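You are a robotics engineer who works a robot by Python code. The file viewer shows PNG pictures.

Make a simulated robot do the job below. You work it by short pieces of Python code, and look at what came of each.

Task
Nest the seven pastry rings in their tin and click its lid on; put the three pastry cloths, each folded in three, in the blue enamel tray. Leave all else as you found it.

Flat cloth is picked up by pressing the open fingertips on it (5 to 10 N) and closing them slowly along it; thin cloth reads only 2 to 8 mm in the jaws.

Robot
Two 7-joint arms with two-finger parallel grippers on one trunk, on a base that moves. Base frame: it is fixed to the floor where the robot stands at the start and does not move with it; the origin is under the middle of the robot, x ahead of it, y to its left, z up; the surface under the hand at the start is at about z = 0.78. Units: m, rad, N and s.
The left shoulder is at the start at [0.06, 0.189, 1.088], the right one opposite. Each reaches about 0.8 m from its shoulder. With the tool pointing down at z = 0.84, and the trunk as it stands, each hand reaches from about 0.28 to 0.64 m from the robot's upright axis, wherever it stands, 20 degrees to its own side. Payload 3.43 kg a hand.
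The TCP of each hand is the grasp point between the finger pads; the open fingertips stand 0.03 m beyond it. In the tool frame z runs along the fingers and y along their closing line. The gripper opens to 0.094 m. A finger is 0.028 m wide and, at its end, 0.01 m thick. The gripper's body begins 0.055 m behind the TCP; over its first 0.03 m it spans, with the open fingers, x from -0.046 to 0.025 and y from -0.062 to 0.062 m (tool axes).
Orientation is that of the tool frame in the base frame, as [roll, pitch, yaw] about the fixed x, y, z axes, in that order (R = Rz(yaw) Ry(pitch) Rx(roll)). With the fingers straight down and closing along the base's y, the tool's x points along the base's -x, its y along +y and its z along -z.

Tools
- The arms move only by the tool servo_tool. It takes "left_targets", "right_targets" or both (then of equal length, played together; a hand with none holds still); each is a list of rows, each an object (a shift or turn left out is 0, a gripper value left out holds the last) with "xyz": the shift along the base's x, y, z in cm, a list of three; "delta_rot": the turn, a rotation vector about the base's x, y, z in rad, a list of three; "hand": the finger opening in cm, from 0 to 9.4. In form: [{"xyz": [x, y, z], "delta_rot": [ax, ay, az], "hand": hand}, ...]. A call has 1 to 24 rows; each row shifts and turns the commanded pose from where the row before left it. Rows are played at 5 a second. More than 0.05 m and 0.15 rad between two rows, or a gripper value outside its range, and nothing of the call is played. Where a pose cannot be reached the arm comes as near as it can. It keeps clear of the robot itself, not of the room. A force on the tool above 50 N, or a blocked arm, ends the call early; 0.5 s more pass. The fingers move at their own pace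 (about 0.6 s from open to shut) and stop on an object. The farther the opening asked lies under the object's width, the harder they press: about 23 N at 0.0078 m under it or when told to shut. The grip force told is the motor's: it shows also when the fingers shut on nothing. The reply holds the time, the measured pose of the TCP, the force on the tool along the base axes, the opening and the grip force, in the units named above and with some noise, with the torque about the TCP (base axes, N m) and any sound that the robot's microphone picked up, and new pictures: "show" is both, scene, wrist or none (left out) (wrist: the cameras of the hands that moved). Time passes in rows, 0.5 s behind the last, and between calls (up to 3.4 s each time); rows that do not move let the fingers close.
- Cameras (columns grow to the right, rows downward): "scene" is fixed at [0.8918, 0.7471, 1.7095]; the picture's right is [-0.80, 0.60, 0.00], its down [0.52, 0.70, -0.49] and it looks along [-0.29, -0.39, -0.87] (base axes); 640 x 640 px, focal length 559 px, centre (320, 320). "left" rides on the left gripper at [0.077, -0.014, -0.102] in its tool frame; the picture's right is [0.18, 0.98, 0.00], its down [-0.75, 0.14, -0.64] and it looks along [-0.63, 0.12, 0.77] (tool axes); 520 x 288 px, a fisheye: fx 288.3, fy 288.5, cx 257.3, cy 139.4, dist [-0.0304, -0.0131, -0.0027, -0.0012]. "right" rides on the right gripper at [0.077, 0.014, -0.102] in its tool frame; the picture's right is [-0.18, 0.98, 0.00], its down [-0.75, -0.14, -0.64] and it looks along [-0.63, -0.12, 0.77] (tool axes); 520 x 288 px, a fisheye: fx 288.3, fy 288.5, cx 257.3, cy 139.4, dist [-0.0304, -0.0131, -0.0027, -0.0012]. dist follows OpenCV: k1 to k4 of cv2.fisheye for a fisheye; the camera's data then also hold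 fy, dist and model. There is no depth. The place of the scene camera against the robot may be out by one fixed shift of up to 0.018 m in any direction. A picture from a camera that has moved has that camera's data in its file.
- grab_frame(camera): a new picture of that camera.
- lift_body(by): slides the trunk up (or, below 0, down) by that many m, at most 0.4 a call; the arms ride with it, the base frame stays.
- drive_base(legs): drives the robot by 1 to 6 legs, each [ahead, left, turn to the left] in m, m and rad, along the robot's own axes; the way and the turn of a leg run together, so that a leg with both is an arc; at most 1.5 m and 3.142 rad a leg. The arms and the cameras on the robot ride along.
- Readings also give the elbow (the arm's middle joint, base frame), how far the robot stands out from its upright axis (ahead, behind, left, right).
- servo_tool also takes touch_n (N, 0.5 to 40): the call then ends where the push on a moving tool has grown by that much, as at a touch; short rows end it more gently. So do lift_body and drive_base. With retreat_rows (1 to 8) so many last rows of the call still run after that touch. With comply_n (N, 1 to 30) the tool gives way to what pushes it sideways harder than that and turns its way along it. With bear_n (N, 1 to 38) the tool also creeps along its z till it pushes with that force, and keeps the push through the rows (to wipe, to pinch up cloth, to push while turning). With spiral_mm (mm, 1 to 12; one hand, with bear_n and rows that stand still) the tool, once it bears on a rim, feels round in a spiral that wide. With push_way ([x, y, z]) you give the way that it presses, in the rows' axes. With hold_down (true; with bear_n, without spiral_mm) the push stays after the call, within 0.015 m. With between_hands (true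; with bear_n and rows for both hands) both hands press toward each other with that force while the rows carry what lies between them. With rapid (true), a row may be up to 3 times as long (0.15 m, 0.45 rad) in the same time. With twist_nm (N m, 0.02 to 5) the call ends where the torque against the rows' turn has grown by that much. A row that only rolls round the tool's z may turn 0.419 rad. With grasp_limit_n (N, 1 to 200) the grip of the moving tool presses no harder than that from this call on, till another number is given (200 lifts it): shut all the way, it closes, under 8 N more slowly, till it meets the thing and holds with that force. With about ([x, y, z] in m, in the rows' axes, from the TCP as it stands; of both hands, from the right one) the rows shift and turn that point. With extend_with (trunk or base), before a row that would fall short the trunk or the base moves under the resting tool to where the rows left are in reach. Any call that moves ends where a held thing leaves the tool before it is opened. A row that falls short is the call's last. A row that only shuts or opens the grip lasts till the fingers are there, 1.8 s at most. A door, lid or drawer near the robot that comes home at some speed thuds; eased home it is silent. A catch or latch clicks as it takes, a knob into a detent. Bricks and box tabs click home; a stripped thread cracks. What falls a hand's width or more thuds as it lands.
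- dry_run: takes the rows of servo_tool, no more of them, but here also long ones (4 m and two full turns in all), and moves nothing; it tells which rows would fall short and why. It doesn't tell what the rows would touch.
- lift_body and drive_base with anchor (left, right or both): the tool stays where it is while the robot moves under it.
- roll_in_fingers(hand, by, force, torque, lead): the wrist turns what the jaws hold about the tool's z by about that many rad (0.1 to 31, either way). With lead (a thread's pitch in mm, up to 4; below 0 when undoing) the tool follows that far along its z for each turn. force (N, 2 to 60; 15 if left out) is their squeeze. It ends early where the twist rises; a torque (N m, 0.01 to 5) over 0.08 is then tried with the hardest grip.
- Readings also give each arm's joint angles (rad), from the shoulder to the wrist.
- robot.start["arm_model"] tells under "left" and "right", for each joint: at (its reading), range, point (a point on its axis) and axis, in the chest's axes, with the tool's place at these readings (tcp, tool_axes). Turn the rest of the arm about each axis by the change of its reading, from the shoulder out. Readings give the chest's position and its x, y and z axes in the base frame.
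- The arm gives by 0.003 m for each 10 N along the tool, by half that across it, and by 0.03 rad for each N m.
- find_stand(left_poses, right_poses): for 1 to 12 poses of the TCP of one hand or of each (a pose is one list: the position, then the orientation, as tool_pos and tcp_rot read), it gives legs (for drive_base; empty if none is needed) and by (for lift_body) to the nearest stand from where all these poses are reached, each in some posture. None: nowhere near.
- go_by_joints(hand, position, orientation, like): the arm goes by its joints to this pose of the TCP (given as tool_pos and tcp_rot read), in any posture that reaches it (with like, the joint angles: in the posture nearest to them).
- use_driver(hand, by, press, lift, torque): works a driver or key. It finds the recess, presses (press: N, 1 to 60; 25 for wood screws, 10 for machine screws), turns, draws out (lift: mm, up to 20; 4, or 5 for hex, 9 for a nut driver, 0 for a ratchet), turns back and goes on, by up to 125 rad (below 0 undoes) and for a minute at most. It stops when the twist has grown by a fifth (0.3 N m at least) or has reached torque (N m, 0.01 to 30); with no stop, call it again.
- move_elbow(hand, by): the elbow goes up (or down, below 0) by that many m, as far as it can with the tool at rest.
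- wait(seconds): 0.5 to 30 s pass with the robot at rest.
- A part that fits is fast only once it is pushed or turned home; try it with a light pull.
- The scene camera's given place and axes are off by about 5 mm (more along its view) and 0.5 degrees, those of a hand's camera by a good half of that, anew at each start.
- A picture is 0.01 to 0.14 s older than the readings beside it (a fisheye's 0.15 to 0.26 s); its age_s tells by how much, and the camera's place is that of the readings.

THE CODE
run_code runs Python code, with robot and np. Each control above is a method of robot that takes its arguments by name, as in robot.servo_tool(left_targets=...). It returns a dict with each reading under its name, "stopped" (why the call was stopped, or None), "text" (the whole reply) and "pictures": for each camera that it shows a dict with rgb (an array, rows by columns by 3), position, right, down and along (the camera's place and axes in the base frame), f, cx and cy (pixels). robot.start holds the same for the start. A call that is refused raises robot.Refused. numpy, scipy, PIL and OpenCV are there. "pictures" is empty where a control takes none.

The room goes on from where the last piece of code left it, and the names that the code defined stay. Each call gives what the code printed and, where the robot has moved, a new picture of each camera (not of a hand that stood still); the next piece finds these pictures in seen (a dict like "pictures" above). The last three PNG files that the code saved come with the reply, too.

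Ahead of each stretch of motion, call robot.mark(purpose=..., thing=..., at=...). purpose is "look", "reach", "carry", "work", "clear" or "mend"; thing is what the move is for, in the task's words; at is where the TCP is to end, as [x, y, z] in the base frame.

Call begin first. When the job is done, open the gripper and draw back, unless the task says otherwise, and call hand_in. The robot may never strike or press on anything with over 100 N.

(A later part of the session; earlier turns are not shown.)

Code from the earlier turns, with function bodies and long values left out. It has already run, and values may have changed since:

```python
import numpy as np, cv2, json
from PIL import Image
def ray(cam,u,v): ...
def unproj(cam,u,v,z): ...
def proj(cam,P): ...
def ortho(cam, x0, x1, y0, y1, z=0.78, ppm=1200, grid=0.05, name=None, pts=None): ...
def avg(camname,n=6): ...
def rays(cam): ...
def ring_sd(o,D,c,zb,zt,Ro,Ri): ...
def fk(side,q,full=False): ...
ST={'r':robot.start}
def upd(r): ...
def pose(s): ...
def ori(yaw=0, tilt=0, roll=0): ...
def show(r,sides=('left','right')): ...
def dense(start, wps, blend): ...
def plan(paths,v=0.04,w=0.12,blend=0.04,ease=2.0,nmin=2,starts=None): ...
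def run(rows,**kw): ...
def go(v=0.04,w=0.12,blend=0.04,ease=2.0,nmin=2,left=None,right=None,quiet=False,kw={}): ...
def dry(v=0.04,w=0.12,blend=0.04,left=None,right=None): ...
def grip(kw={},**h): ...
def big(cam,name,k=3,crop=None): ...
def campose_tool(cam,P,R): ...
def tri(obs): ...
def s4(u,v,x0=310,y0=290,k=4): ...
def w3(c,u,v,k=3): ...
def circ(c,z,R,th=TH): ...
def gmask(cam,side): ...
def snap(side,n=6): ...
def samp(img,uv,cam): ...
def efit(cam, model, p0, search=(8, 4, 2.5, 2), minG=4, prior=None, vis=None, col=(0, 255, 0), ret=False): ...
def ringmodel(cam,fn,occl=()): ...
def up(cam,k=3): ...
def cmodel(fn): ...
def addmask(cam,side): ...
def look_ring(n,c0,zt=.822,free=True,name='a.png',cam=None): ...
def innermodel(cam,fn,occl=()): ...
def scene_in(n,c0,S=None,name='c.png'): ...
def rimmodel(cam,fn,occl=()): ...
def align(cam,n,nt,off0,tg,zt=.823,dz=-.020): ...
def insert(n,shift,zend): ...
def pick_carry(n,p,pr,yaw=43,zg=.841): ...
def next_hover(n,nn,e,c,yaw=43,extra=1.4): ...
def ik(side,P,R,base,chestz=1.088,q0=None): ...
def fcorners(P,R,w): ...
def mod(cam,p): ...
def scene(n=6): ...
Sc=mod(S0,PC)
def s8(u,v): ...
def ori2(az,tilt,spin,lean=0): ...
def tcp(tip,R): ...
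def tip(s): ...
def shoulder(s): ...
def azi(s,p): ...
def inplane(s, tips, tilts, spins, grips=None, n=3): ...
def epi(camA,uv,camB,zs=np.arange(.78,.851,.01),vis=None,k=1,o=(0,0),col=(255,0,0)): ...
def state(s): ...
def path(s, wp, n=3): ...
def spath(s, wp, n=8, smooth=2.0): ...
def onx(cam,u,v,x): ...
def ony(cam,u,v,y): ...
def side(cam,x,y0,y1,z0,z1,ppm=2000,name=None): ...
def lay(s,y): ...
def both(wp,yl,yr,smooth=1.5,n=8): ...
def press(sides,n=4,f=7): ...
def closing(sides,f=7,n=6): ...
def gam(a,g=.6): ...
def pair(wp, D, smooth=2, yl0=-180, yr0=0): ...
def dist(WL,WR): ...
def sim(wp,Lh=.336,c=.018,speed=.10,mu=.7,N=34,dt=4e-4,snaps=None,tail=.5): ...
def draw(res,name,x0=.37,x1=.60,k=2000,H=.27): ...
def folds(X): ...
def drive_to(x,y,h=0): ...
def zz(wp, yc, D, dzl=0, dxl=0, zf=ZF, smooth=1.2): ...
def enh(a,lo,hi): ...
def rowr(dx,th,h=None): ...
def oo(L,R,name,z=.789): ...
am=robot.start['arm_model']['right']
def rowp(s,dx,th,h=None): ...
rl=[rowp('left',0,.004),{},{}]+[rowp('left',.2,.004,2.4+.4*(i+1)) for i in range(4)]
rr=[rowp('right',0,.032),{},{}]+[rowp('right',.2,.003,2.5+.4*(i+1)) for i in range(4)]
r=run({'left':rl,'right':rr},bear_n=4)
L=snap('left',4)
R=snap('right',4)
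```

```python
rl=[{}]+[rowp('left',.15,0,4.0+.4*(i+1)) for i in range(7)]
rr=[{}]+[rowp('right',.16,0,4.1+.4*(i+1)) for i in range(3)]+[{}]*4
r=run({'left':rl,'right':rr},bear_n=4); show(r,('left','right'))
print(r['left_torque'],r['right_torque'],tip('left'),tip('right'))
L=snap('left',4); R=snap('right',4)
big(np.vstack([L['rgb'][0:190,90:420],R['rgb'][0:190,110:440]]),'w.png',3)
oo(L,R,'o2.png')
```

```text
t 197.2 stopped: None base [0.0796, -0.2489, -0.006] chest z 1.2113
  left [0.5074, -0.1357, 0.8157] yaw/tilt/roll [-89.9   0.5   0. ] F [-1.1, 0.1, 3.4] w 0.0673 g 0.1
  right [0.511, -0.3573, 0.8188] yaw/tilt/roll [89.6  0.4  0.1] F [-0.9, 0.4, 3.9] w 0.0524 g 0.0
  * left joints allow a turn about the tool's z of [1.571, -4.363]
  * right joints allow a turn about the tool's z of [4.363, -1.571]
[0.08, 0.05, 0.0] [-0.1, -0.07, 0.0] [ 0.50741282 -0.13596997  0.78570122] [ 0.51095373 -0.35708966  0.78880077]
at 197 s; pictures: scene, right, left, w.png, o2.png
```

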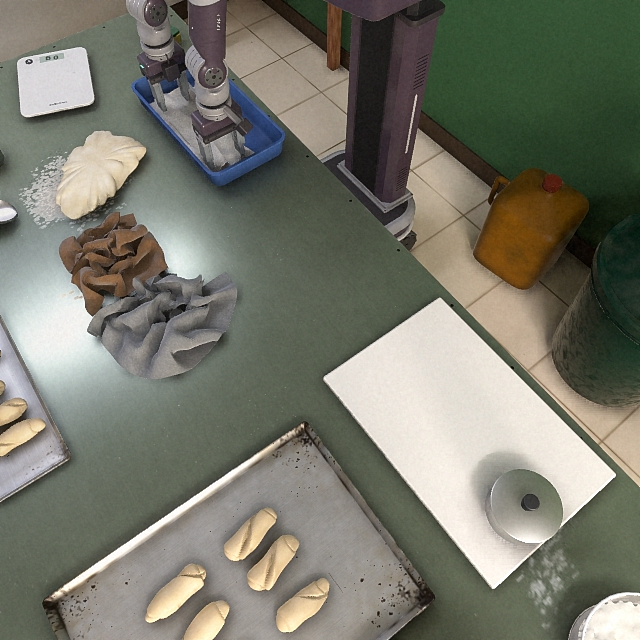

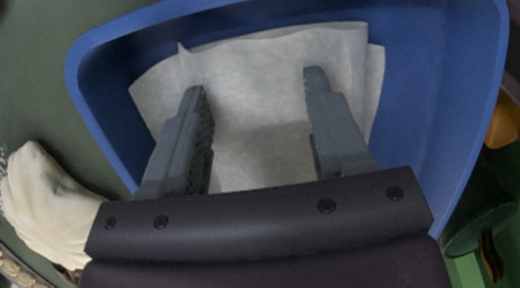

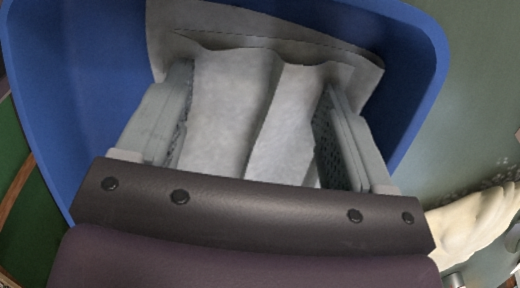

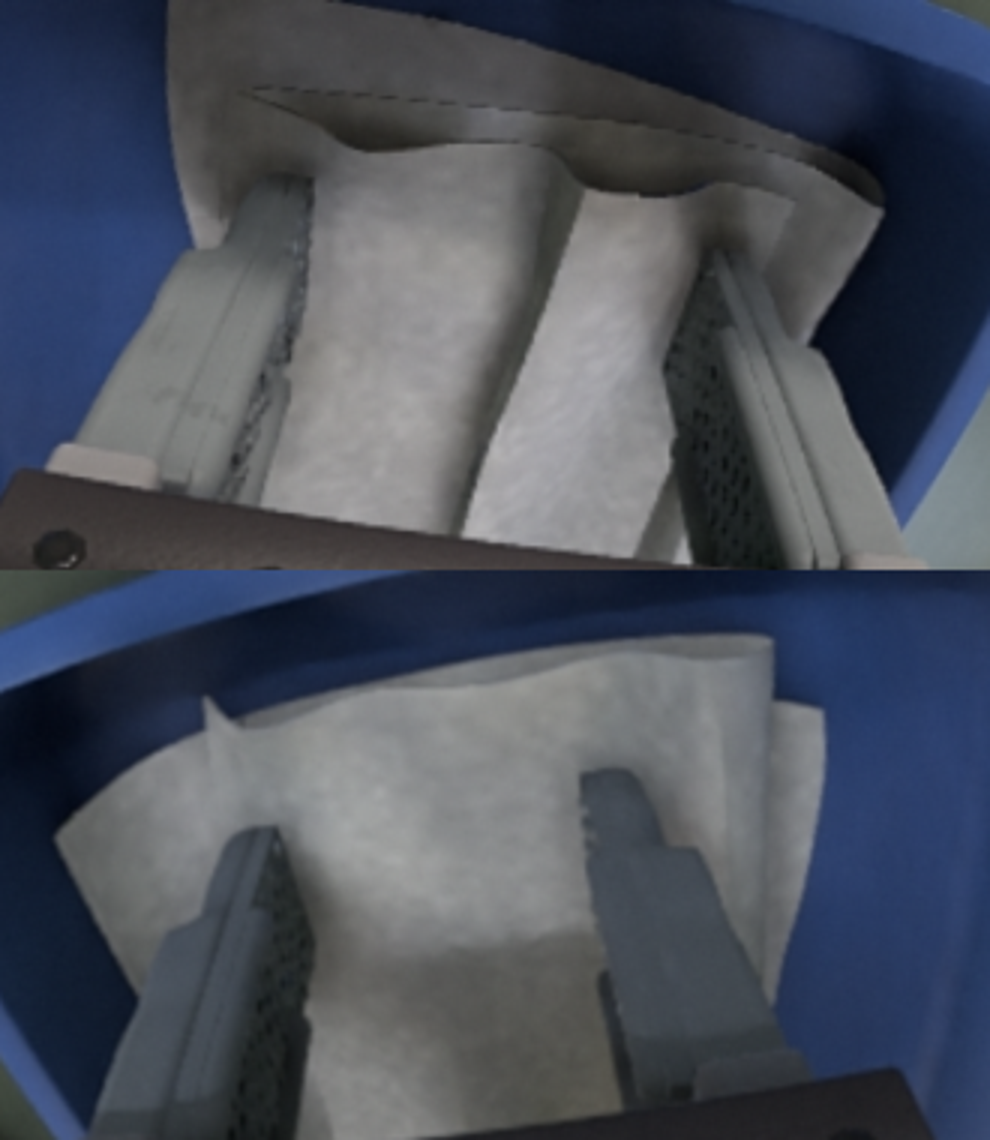

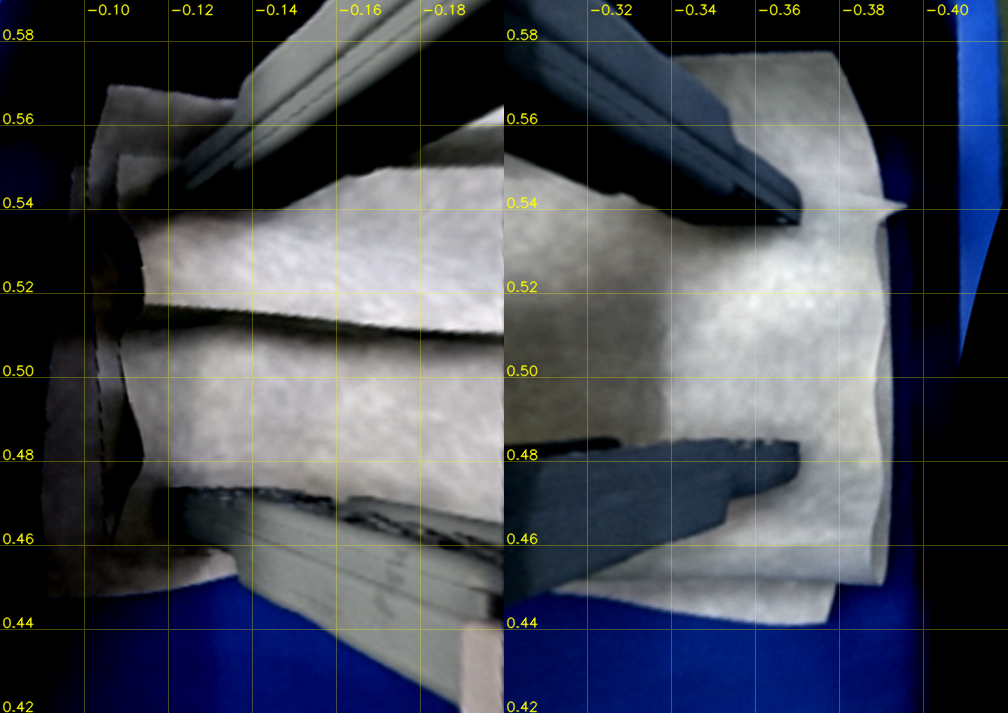

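```python
rl=[rowp('left',.2,0,7.25),rowp('left',.2,0,7.75)]
r=run({'left':rl},bear_n=4); show(r,('left',))
robot.mark(purpose='clear',thing='white pastry cloth',at=[0.50,-0.357,0.98])
tl,tr=tip('left'),tip('right')
WL=spath('left',[(tl+[0,0,.05],0,-90,7.75),([0.505,-0.136,0.95],3,-90,6)],smooth=1)
WR=spath('right',[(tr+[0,0,.05],0,90,5.3),([0.505,-0.357,0.95],3,90,5)],smooth=1)
dry(left=WL,right=WR)
r=go(left=WL,right=WR,blend=0,v=.03,ease=2)
S=scene(10); big(S,'s.png',7,crop=(125,45,290,195))
L=snap('left',6); R=snap('right',6)
Le=dict(L); Le['rgb']=enh(L['rgb'],40,200); Re=dict(R); Re['rgb']=enh(R['rgb'],30,190)
a=ortho(Le,0.38,0.62,-0.26,-0.04,z=.79,ppm=2600,grid=.02); b=ortho(Re,0.38,0.62,-0.45,-0.24,z=.793,ppm=2600,grid=.02)
Image.fromarray(np.hstack([a,b])).save('o.png')
```

```text
t 198.0 stopped: None base [0.0796, -0.2489, -0.006] chest z 1.2114
  left [0.5102, -0.1357, 0.8163] yaw/tilt/roll [-90.    0.4   0. ] F [-3.6, -0.9, 5.5] w 0.0763 g 0.1
  * left joints allow a turn about the tool's z of [1.571, -4.363]
N 7 every row is in reach
rows 8
t 200.0 stopped: None base [0.0797, -0.2489, -0.006] chest z 1.2113
  left [0.5057, -0.1355, 0.9783] yaw/tilt/roll [-89.9   0.9   2.8] F [0.2, 0.0, 0.2] w 0.0608 g 0.0
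  right [0.5045, -0.3573, 0.9789] yaw/tilt/roll [90.1  0.6 -2.8] F [0.0, 0.7, 0.7] w 0.0499 g 0.0
  * left joints allow a turn about the tool's z of [1.571, -4.363]
  * right joints allow a turn about the tool's z of [4.363, -1.571]
at 200 s; pictures: scene, right, left, s.png, o.png
```

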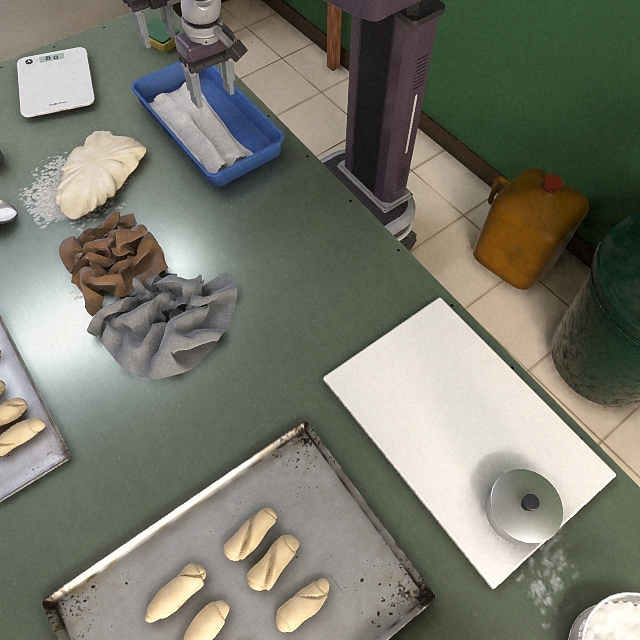

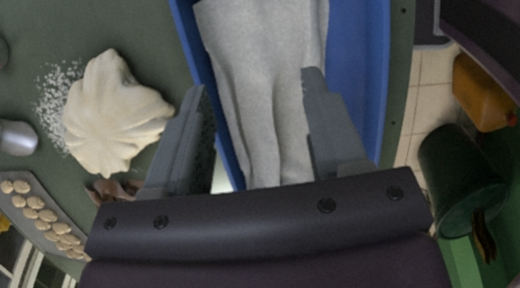

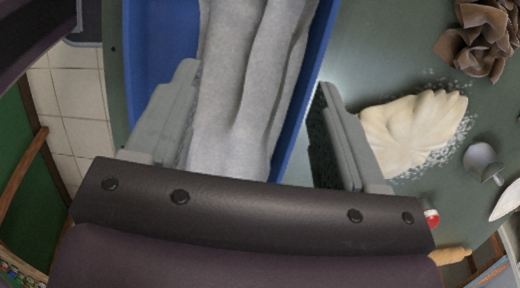

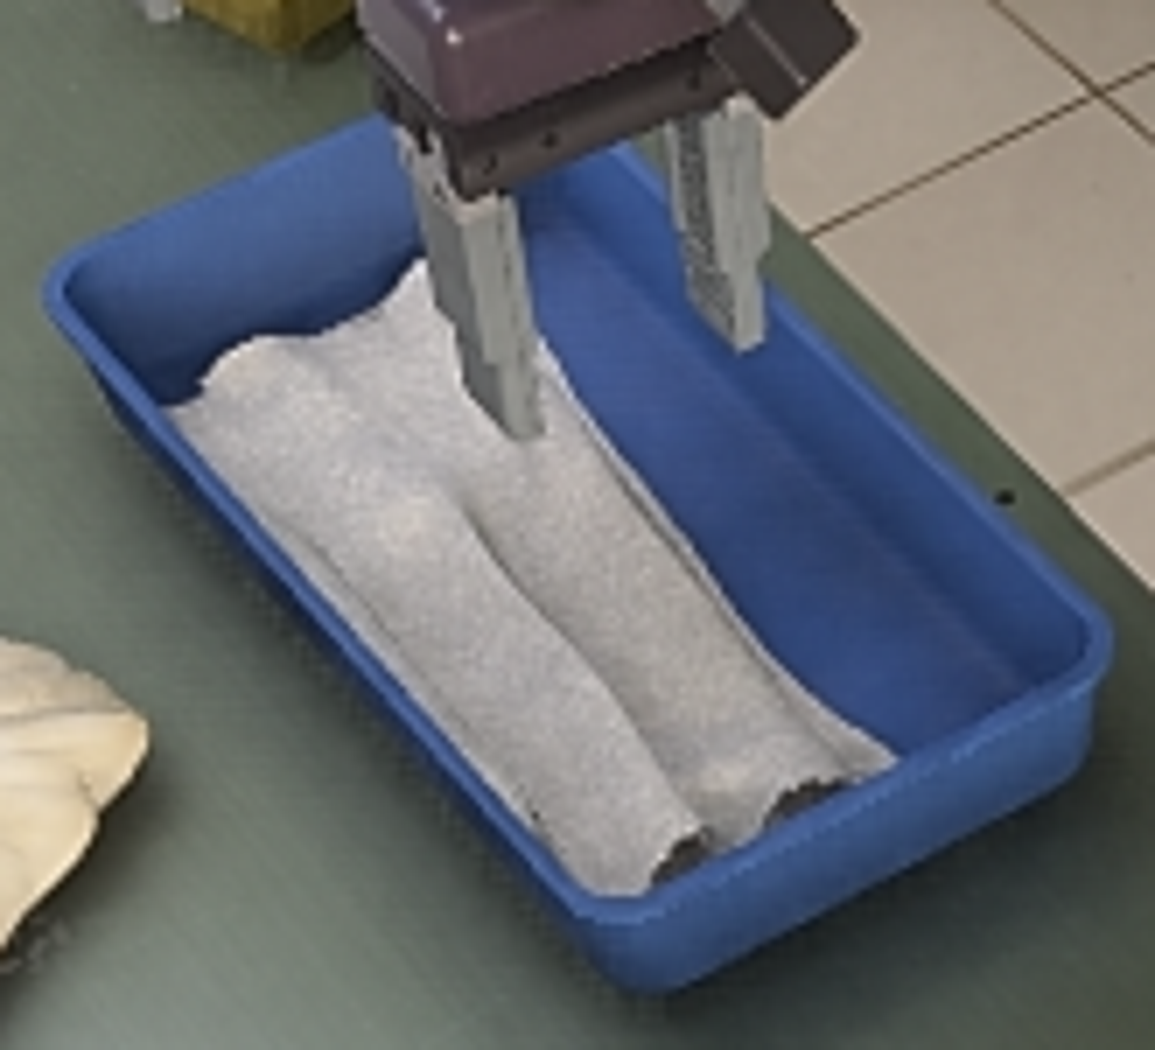

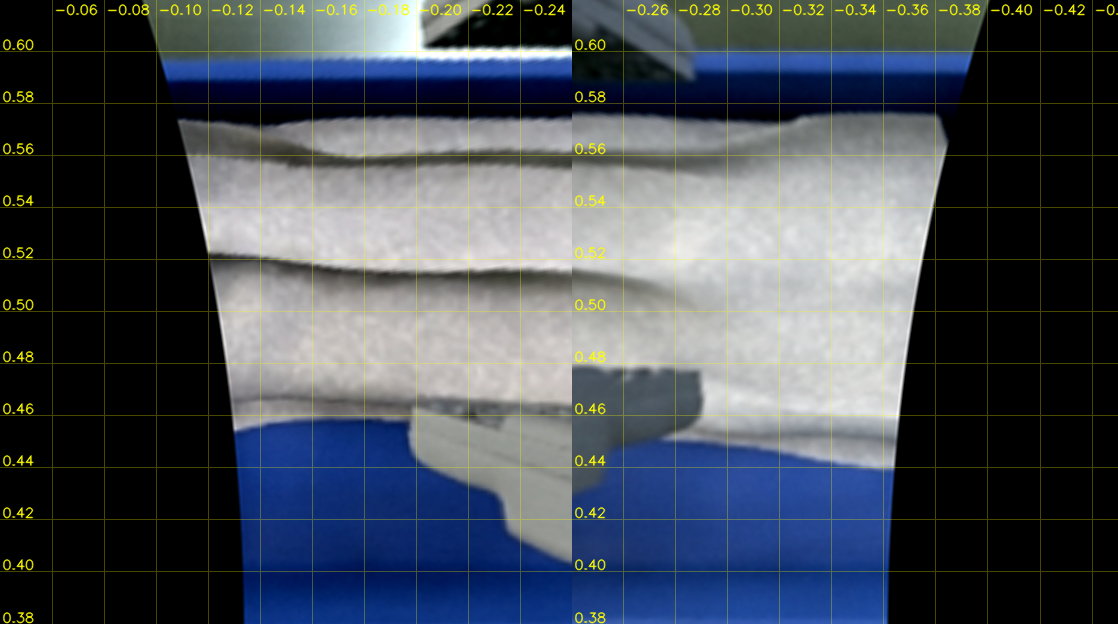

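```python
robot.mark(purpose='mend',thing='white pastry cloth: smooth the waves out of its top layer',at=[0.499,-0.175,0.816])
WL=spath('left',[([0.509,-0.172,0.84],0,-90,6.4),([0.509,-0.175,0.791],0,-90,6.4)],smooth=1.5)
r=go(left=WL,blend=0,v=.028,ease=2.2)
rl=[{}]*7
r=run({'left':rl},bear_n=4); show(r,('left',)); print(r['left_torque'],tip('left'))
L=snap('left',3); a=L['rgb'][0:190,60:450]
if r['left_ft_force'][2]>2:
    rl=[rowp('left',-.2,0,6.4+.4*(i+1)) for i in range(5)]
    r=run({'left':rl},bear_n=4); show(r,('left',)); print(r['left_torque'],tip('left'))
L=snap('left',4)
big(np.vstack([a,L['rgb'][0:190,60:450]]),'w.png',2.8)
S=scene(8); big(S,'s.png',6,crop=(125,45,290,195))
```

```text
rows 9
t 202.1 stopped: None base [0.0797, -0.2489, -0.006] chest z 1.2113
  left [0.5083, -0.1746, 0.8216] yaw/tilt/roll [-89.8  -0.1   0.1] F [0.3, -0.4, 0.3] w 0.0639 g 0.1
  * left joints allow a turn about the tool's z of [1.745, -4.189]
t 203.7 stopped: None base [0.0797, -0.2489, -0.006] chest z 1.2114
  left [0.5083, -0.1749, 0.8155] yaw/tilt/roll [-89.8  -0.    0.2] F [0.9, 0.5, 4.9] w 0.0639 g 0.0
  * left_mean force [0.24, -0.19, 1.32]
  * right_mean force [-0.08, 0.67, 0.67]
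  * left joints allow a turn about the tool's z of [1.745, -4.189]
[0.06, 0.11, 0.0] [ 0.50840778 -0.17489965  0.78550019]
t 205.1 stopped: None base [0.0797, -0.2489, -0.006] chest z 1.2113
  left [0.4985, -0.1747, 0.8154] yaw/tilt/roll [-89.8  -0.    0.4] F [1.2, -0.1, 2.8] w 0.0843 g 0.1
  * left joints allow a turn about the tool's z of [1.745, -4.189]
[0.01, 0.03, 0.0] [ 0.49869778 -0.17469937  0.78540065]
at 205 s; pictures: scene, left, w.png, s.png
```

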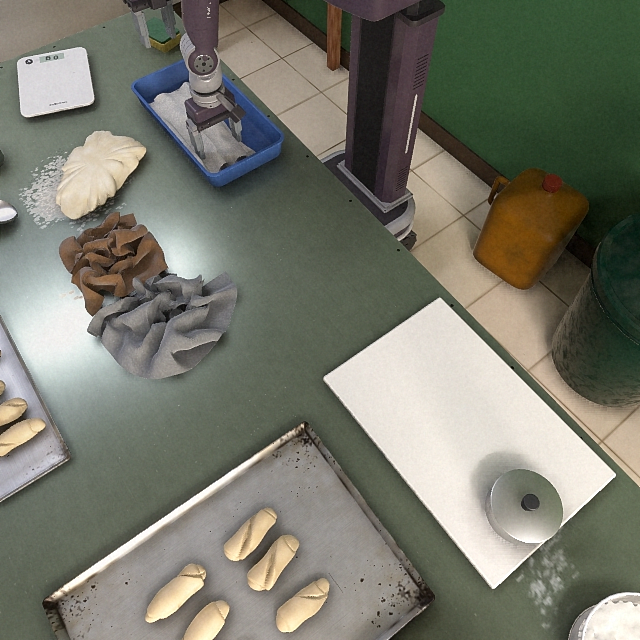

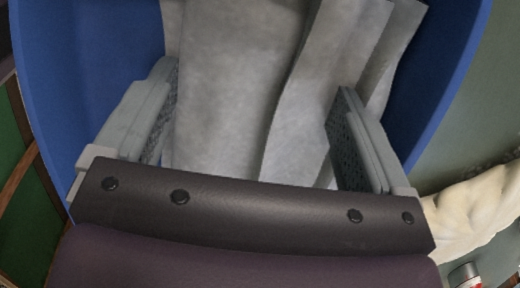

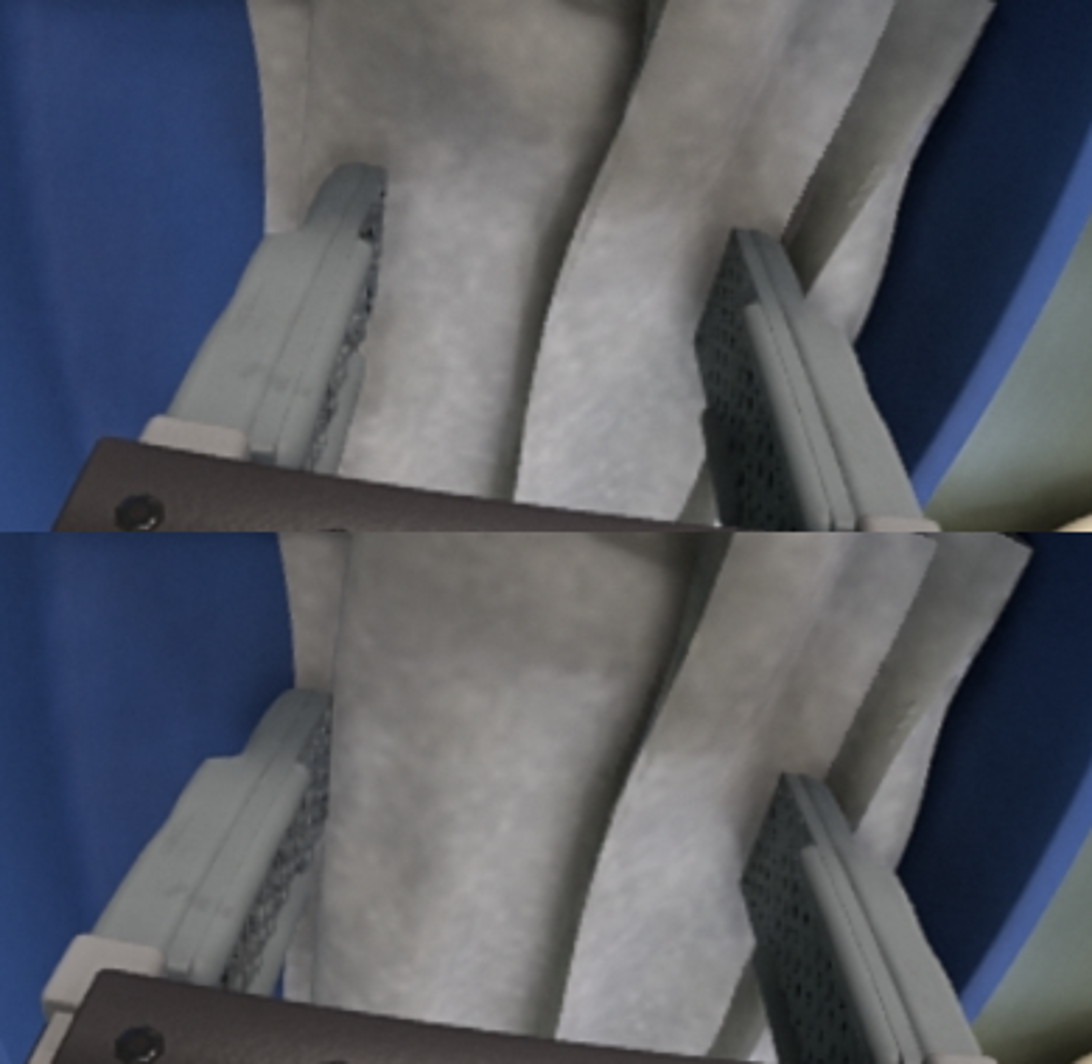

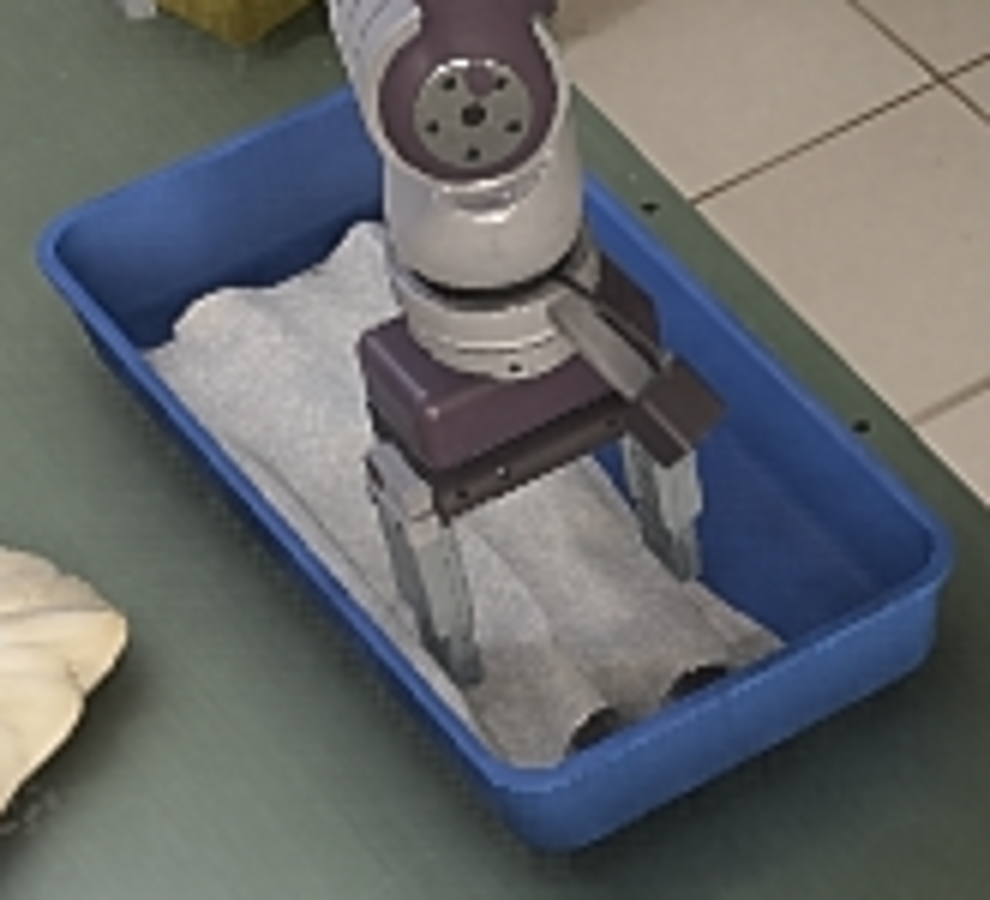

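```python
S=scene(24)
Se=dict(S); Se['rgb']=enh(S['rgb'],10,190)
ortho(Se,0.62,1.0,-0.18,0.32,z=0.785,ppm=2400,grid=.05,name='o.png')
big(enh(S['rgb'],10,190),'s.png',6,crop=(50,200,250,390))
```

```text
at 205 s; pictures: o.png, s.png
```

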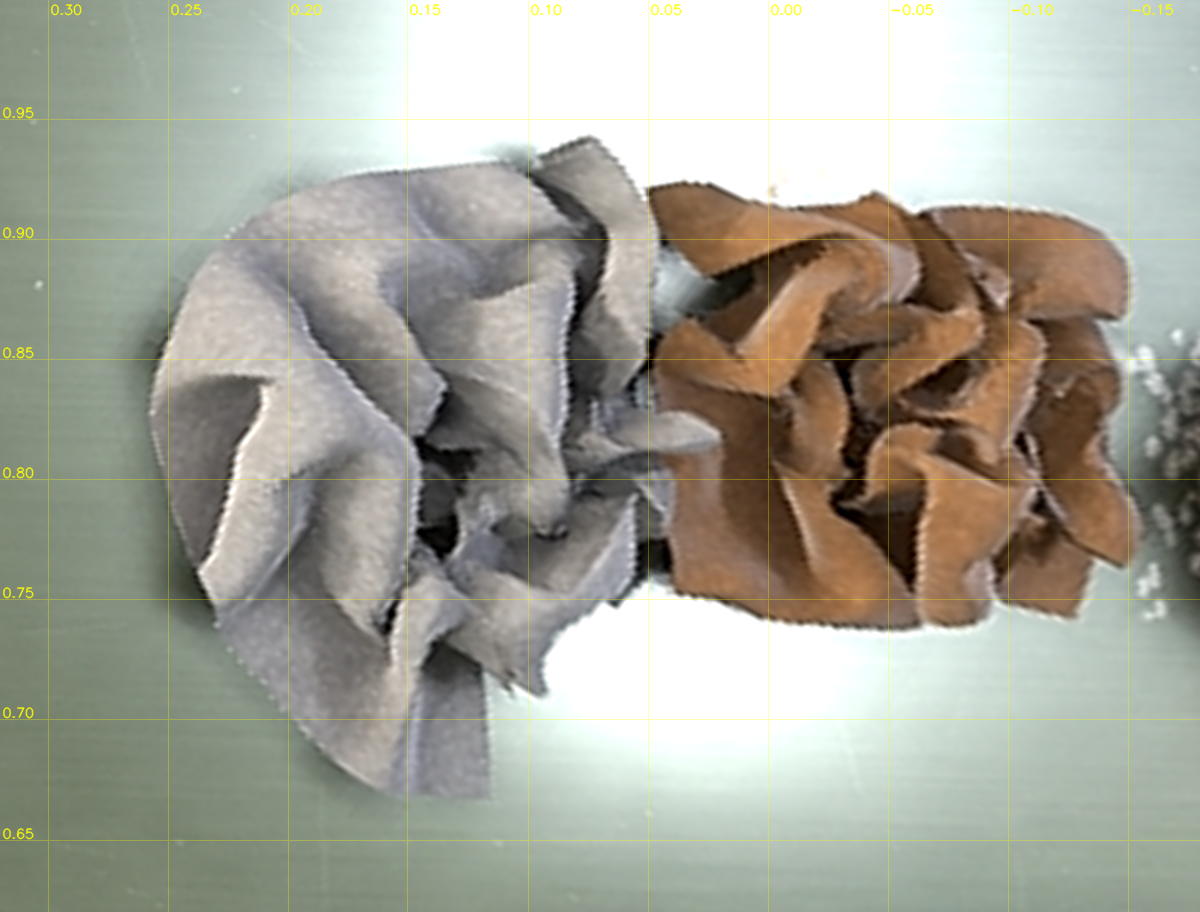

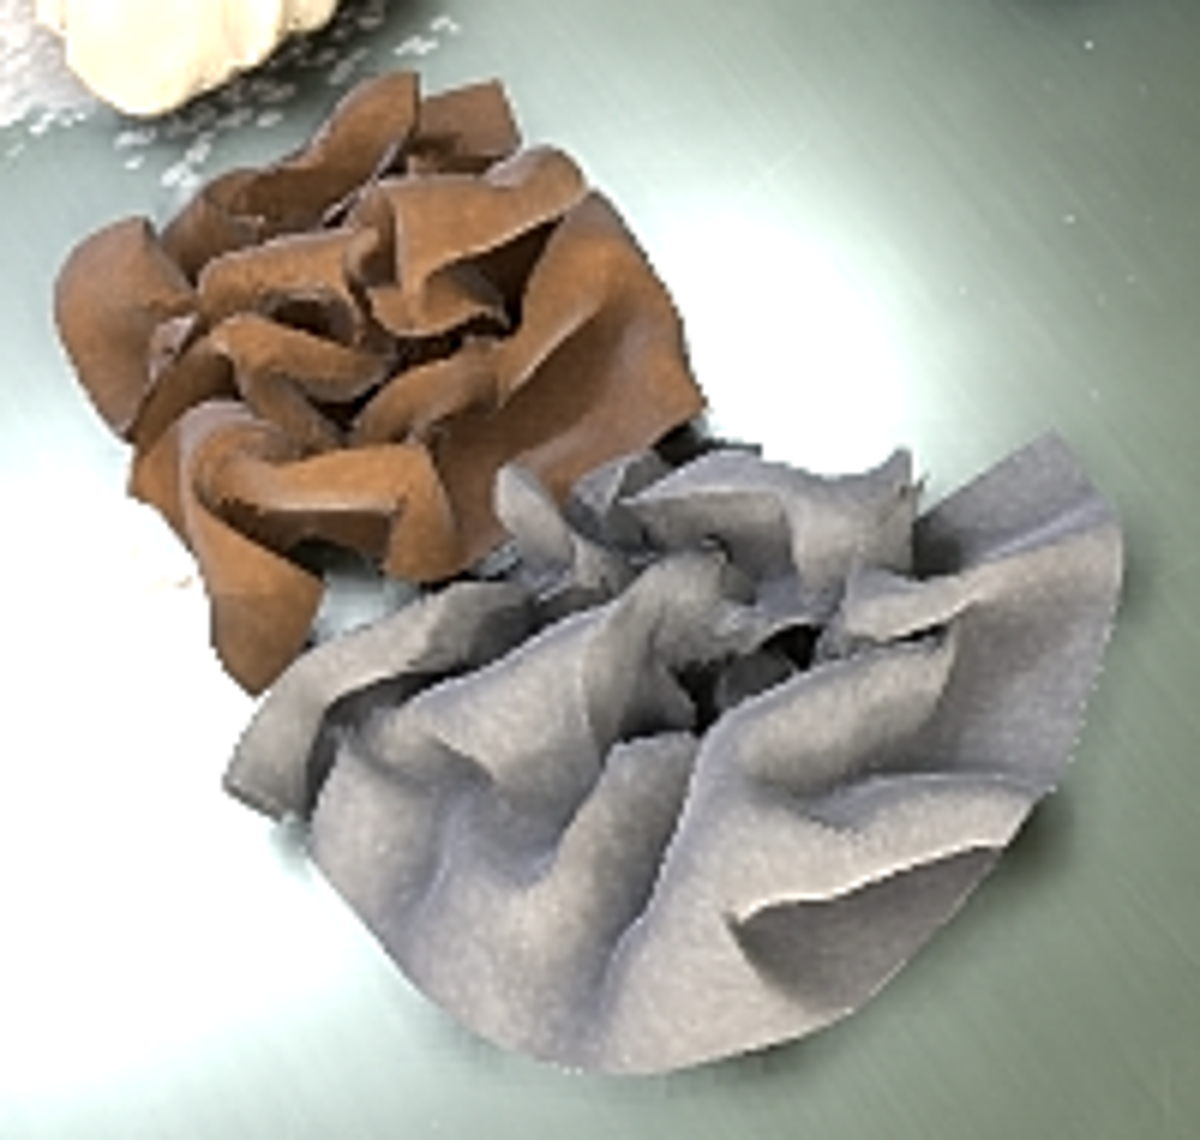

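```python
robot.mark(purpose='clear',thing='white pastry cloth',at=[0.55,-0.12,1.0])
tl=tip('left')
WL=spath('left',[(tl+[0,0,.06],0,-90,8.4),([0.555,-0.12,0.975],10,-90,4.2)],smooth=1.5)
WR=spath('right',[([0.53,-0.368,0.962],6,90,4.6),([0.555,-0.38,0.975],10,90,4.2)],smooth=1.5)
dry(left=WL,right=WR)
r=go(left=WL,right=WR,blend=0,v=.035,ease=2)
S=scene(8); big(S,'s.png',6,crop=(125,45,290,195))
robot.mark(purpose='reach',thing='grey pastry cloth',at=[0.585,0.03,1.0])
r=drive_to(.11,.16)
L=snap('left',8); R=snap('right',8)
Le=dict(L); Le['rgb']=enh(L['rgb'],10,150); Re=dict(R); Re['rgb']=enh(R['rgb'],10,140)
a=ortho(Le,0.64,0.98,0.0,0.29,z=.785,ppm=2000,grid=.05); b=ortho(Re,0.64,0.98,0.0,0.29,z=.785,ppm=2000,grid=.05)
Image.fromarray(np.hstack([a,b])).save('o.png')
big(np.vstack([Le['rgb'],Re['rgb']]),'w.png',2)
```

```text
N 8 every row is in reach
rows 8
t 207.3 stopped: None base [0.0797, -0.2489, -0.006] chest z 1.2113
  left [0.5501, -0.1198, 1.0036] yaw/tilt/roll [-90.    1.4   9.6] F [0.4, -0.5, 0.1] w 0.0415 g 0.1
  right [0.5505, -0.3808, 1.0043] yaw/tilt/roll [90.3  1.6 -9.9] F [-0.2, 0.4, 0.7] w 0.0437 g 0.0
  * left joints allow a turn about the tool's z of [1.571, -4.363]
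  * right joints allow a turn about the tool's z of [4.363, -1.571]
t 210.1 stopped: None base [0.1014, 0.1767, 0.017] chest z 1.2113
  left [0.5721, 0.3109, 1.0037] yaw/tilt/roll [-89.1   1.3   9.6] F [0.1, -0.2, 0.4] w 0.0415 g 0.1
  right [0.5769, 0.0494, 1.0043] yaw/tilt/roll [91.3  1.6 -9.9] F [-0.1, 0.1, 0.4] w 0.0437 g 0.0
at 210 s; pictures: scene, right, left, s.png, o.png, w.png
```

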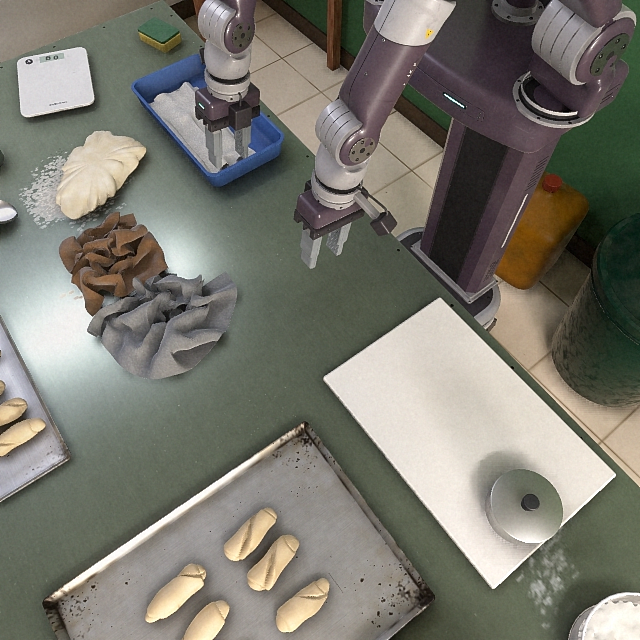

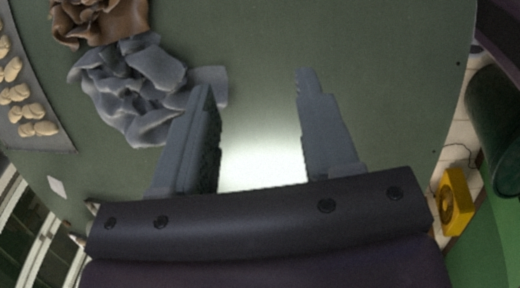

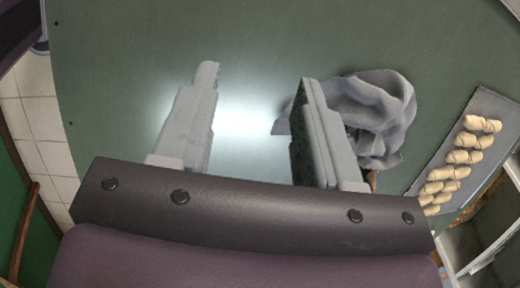

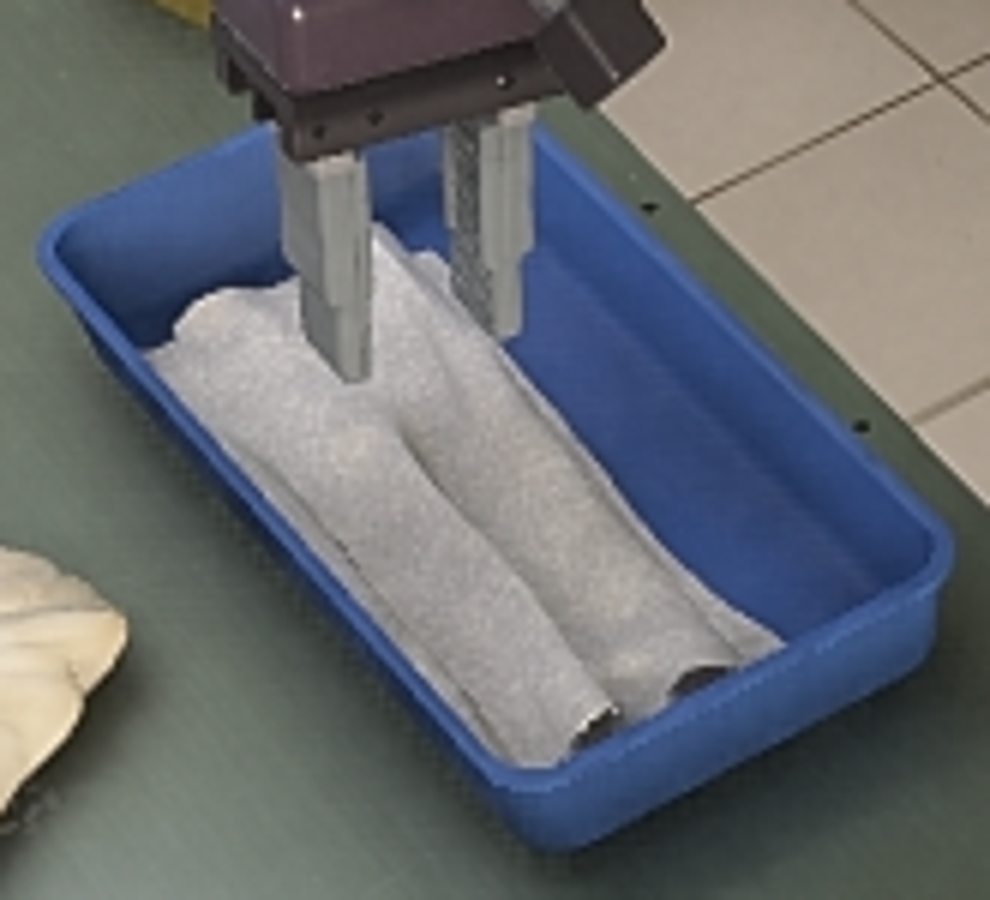

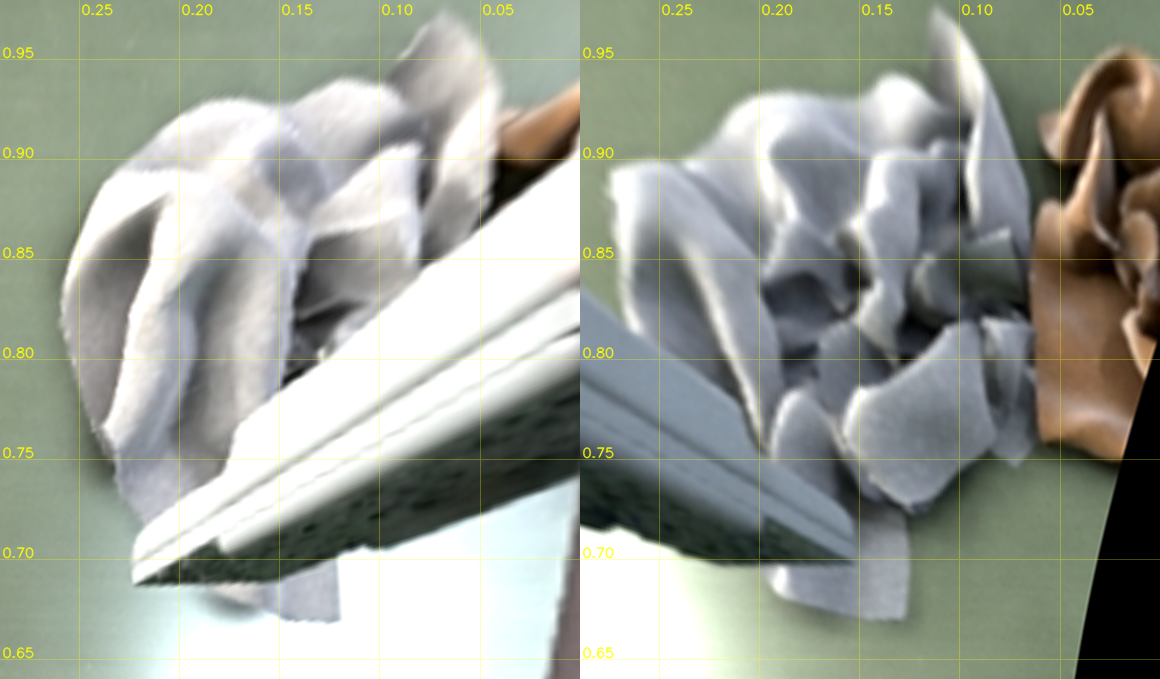

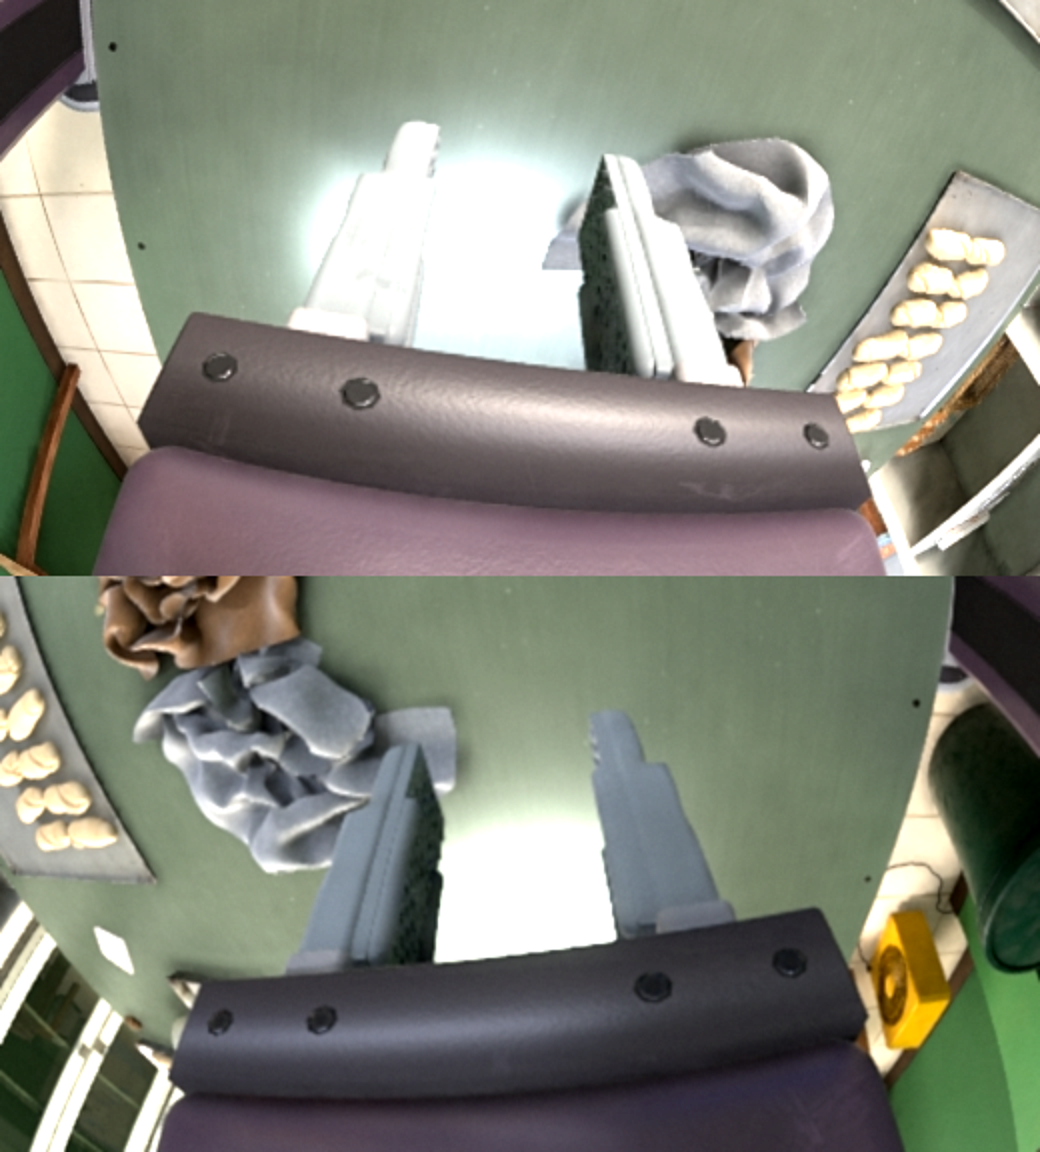

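```python
Se=dict(Sc); Se['rgb']=enh(Sc['rgb'],10,220)
ortho(Se,0.62,1.0,-0.18,0.46,z=0.79,ppm=2000,grid=.05,name='o.png')
big(enh(Sc['rgb'],10,220),'s.png',4.5,crop=(50,200,290,450))
big(np.hstack([enh(R['rgb'][0:160,50:240],20,130),enh(L['rgb'][40:200,250:440],30,170)]),'w.png',3.6)
```

```text
at 210 s; pictures: o.png, s.png, w.png
```

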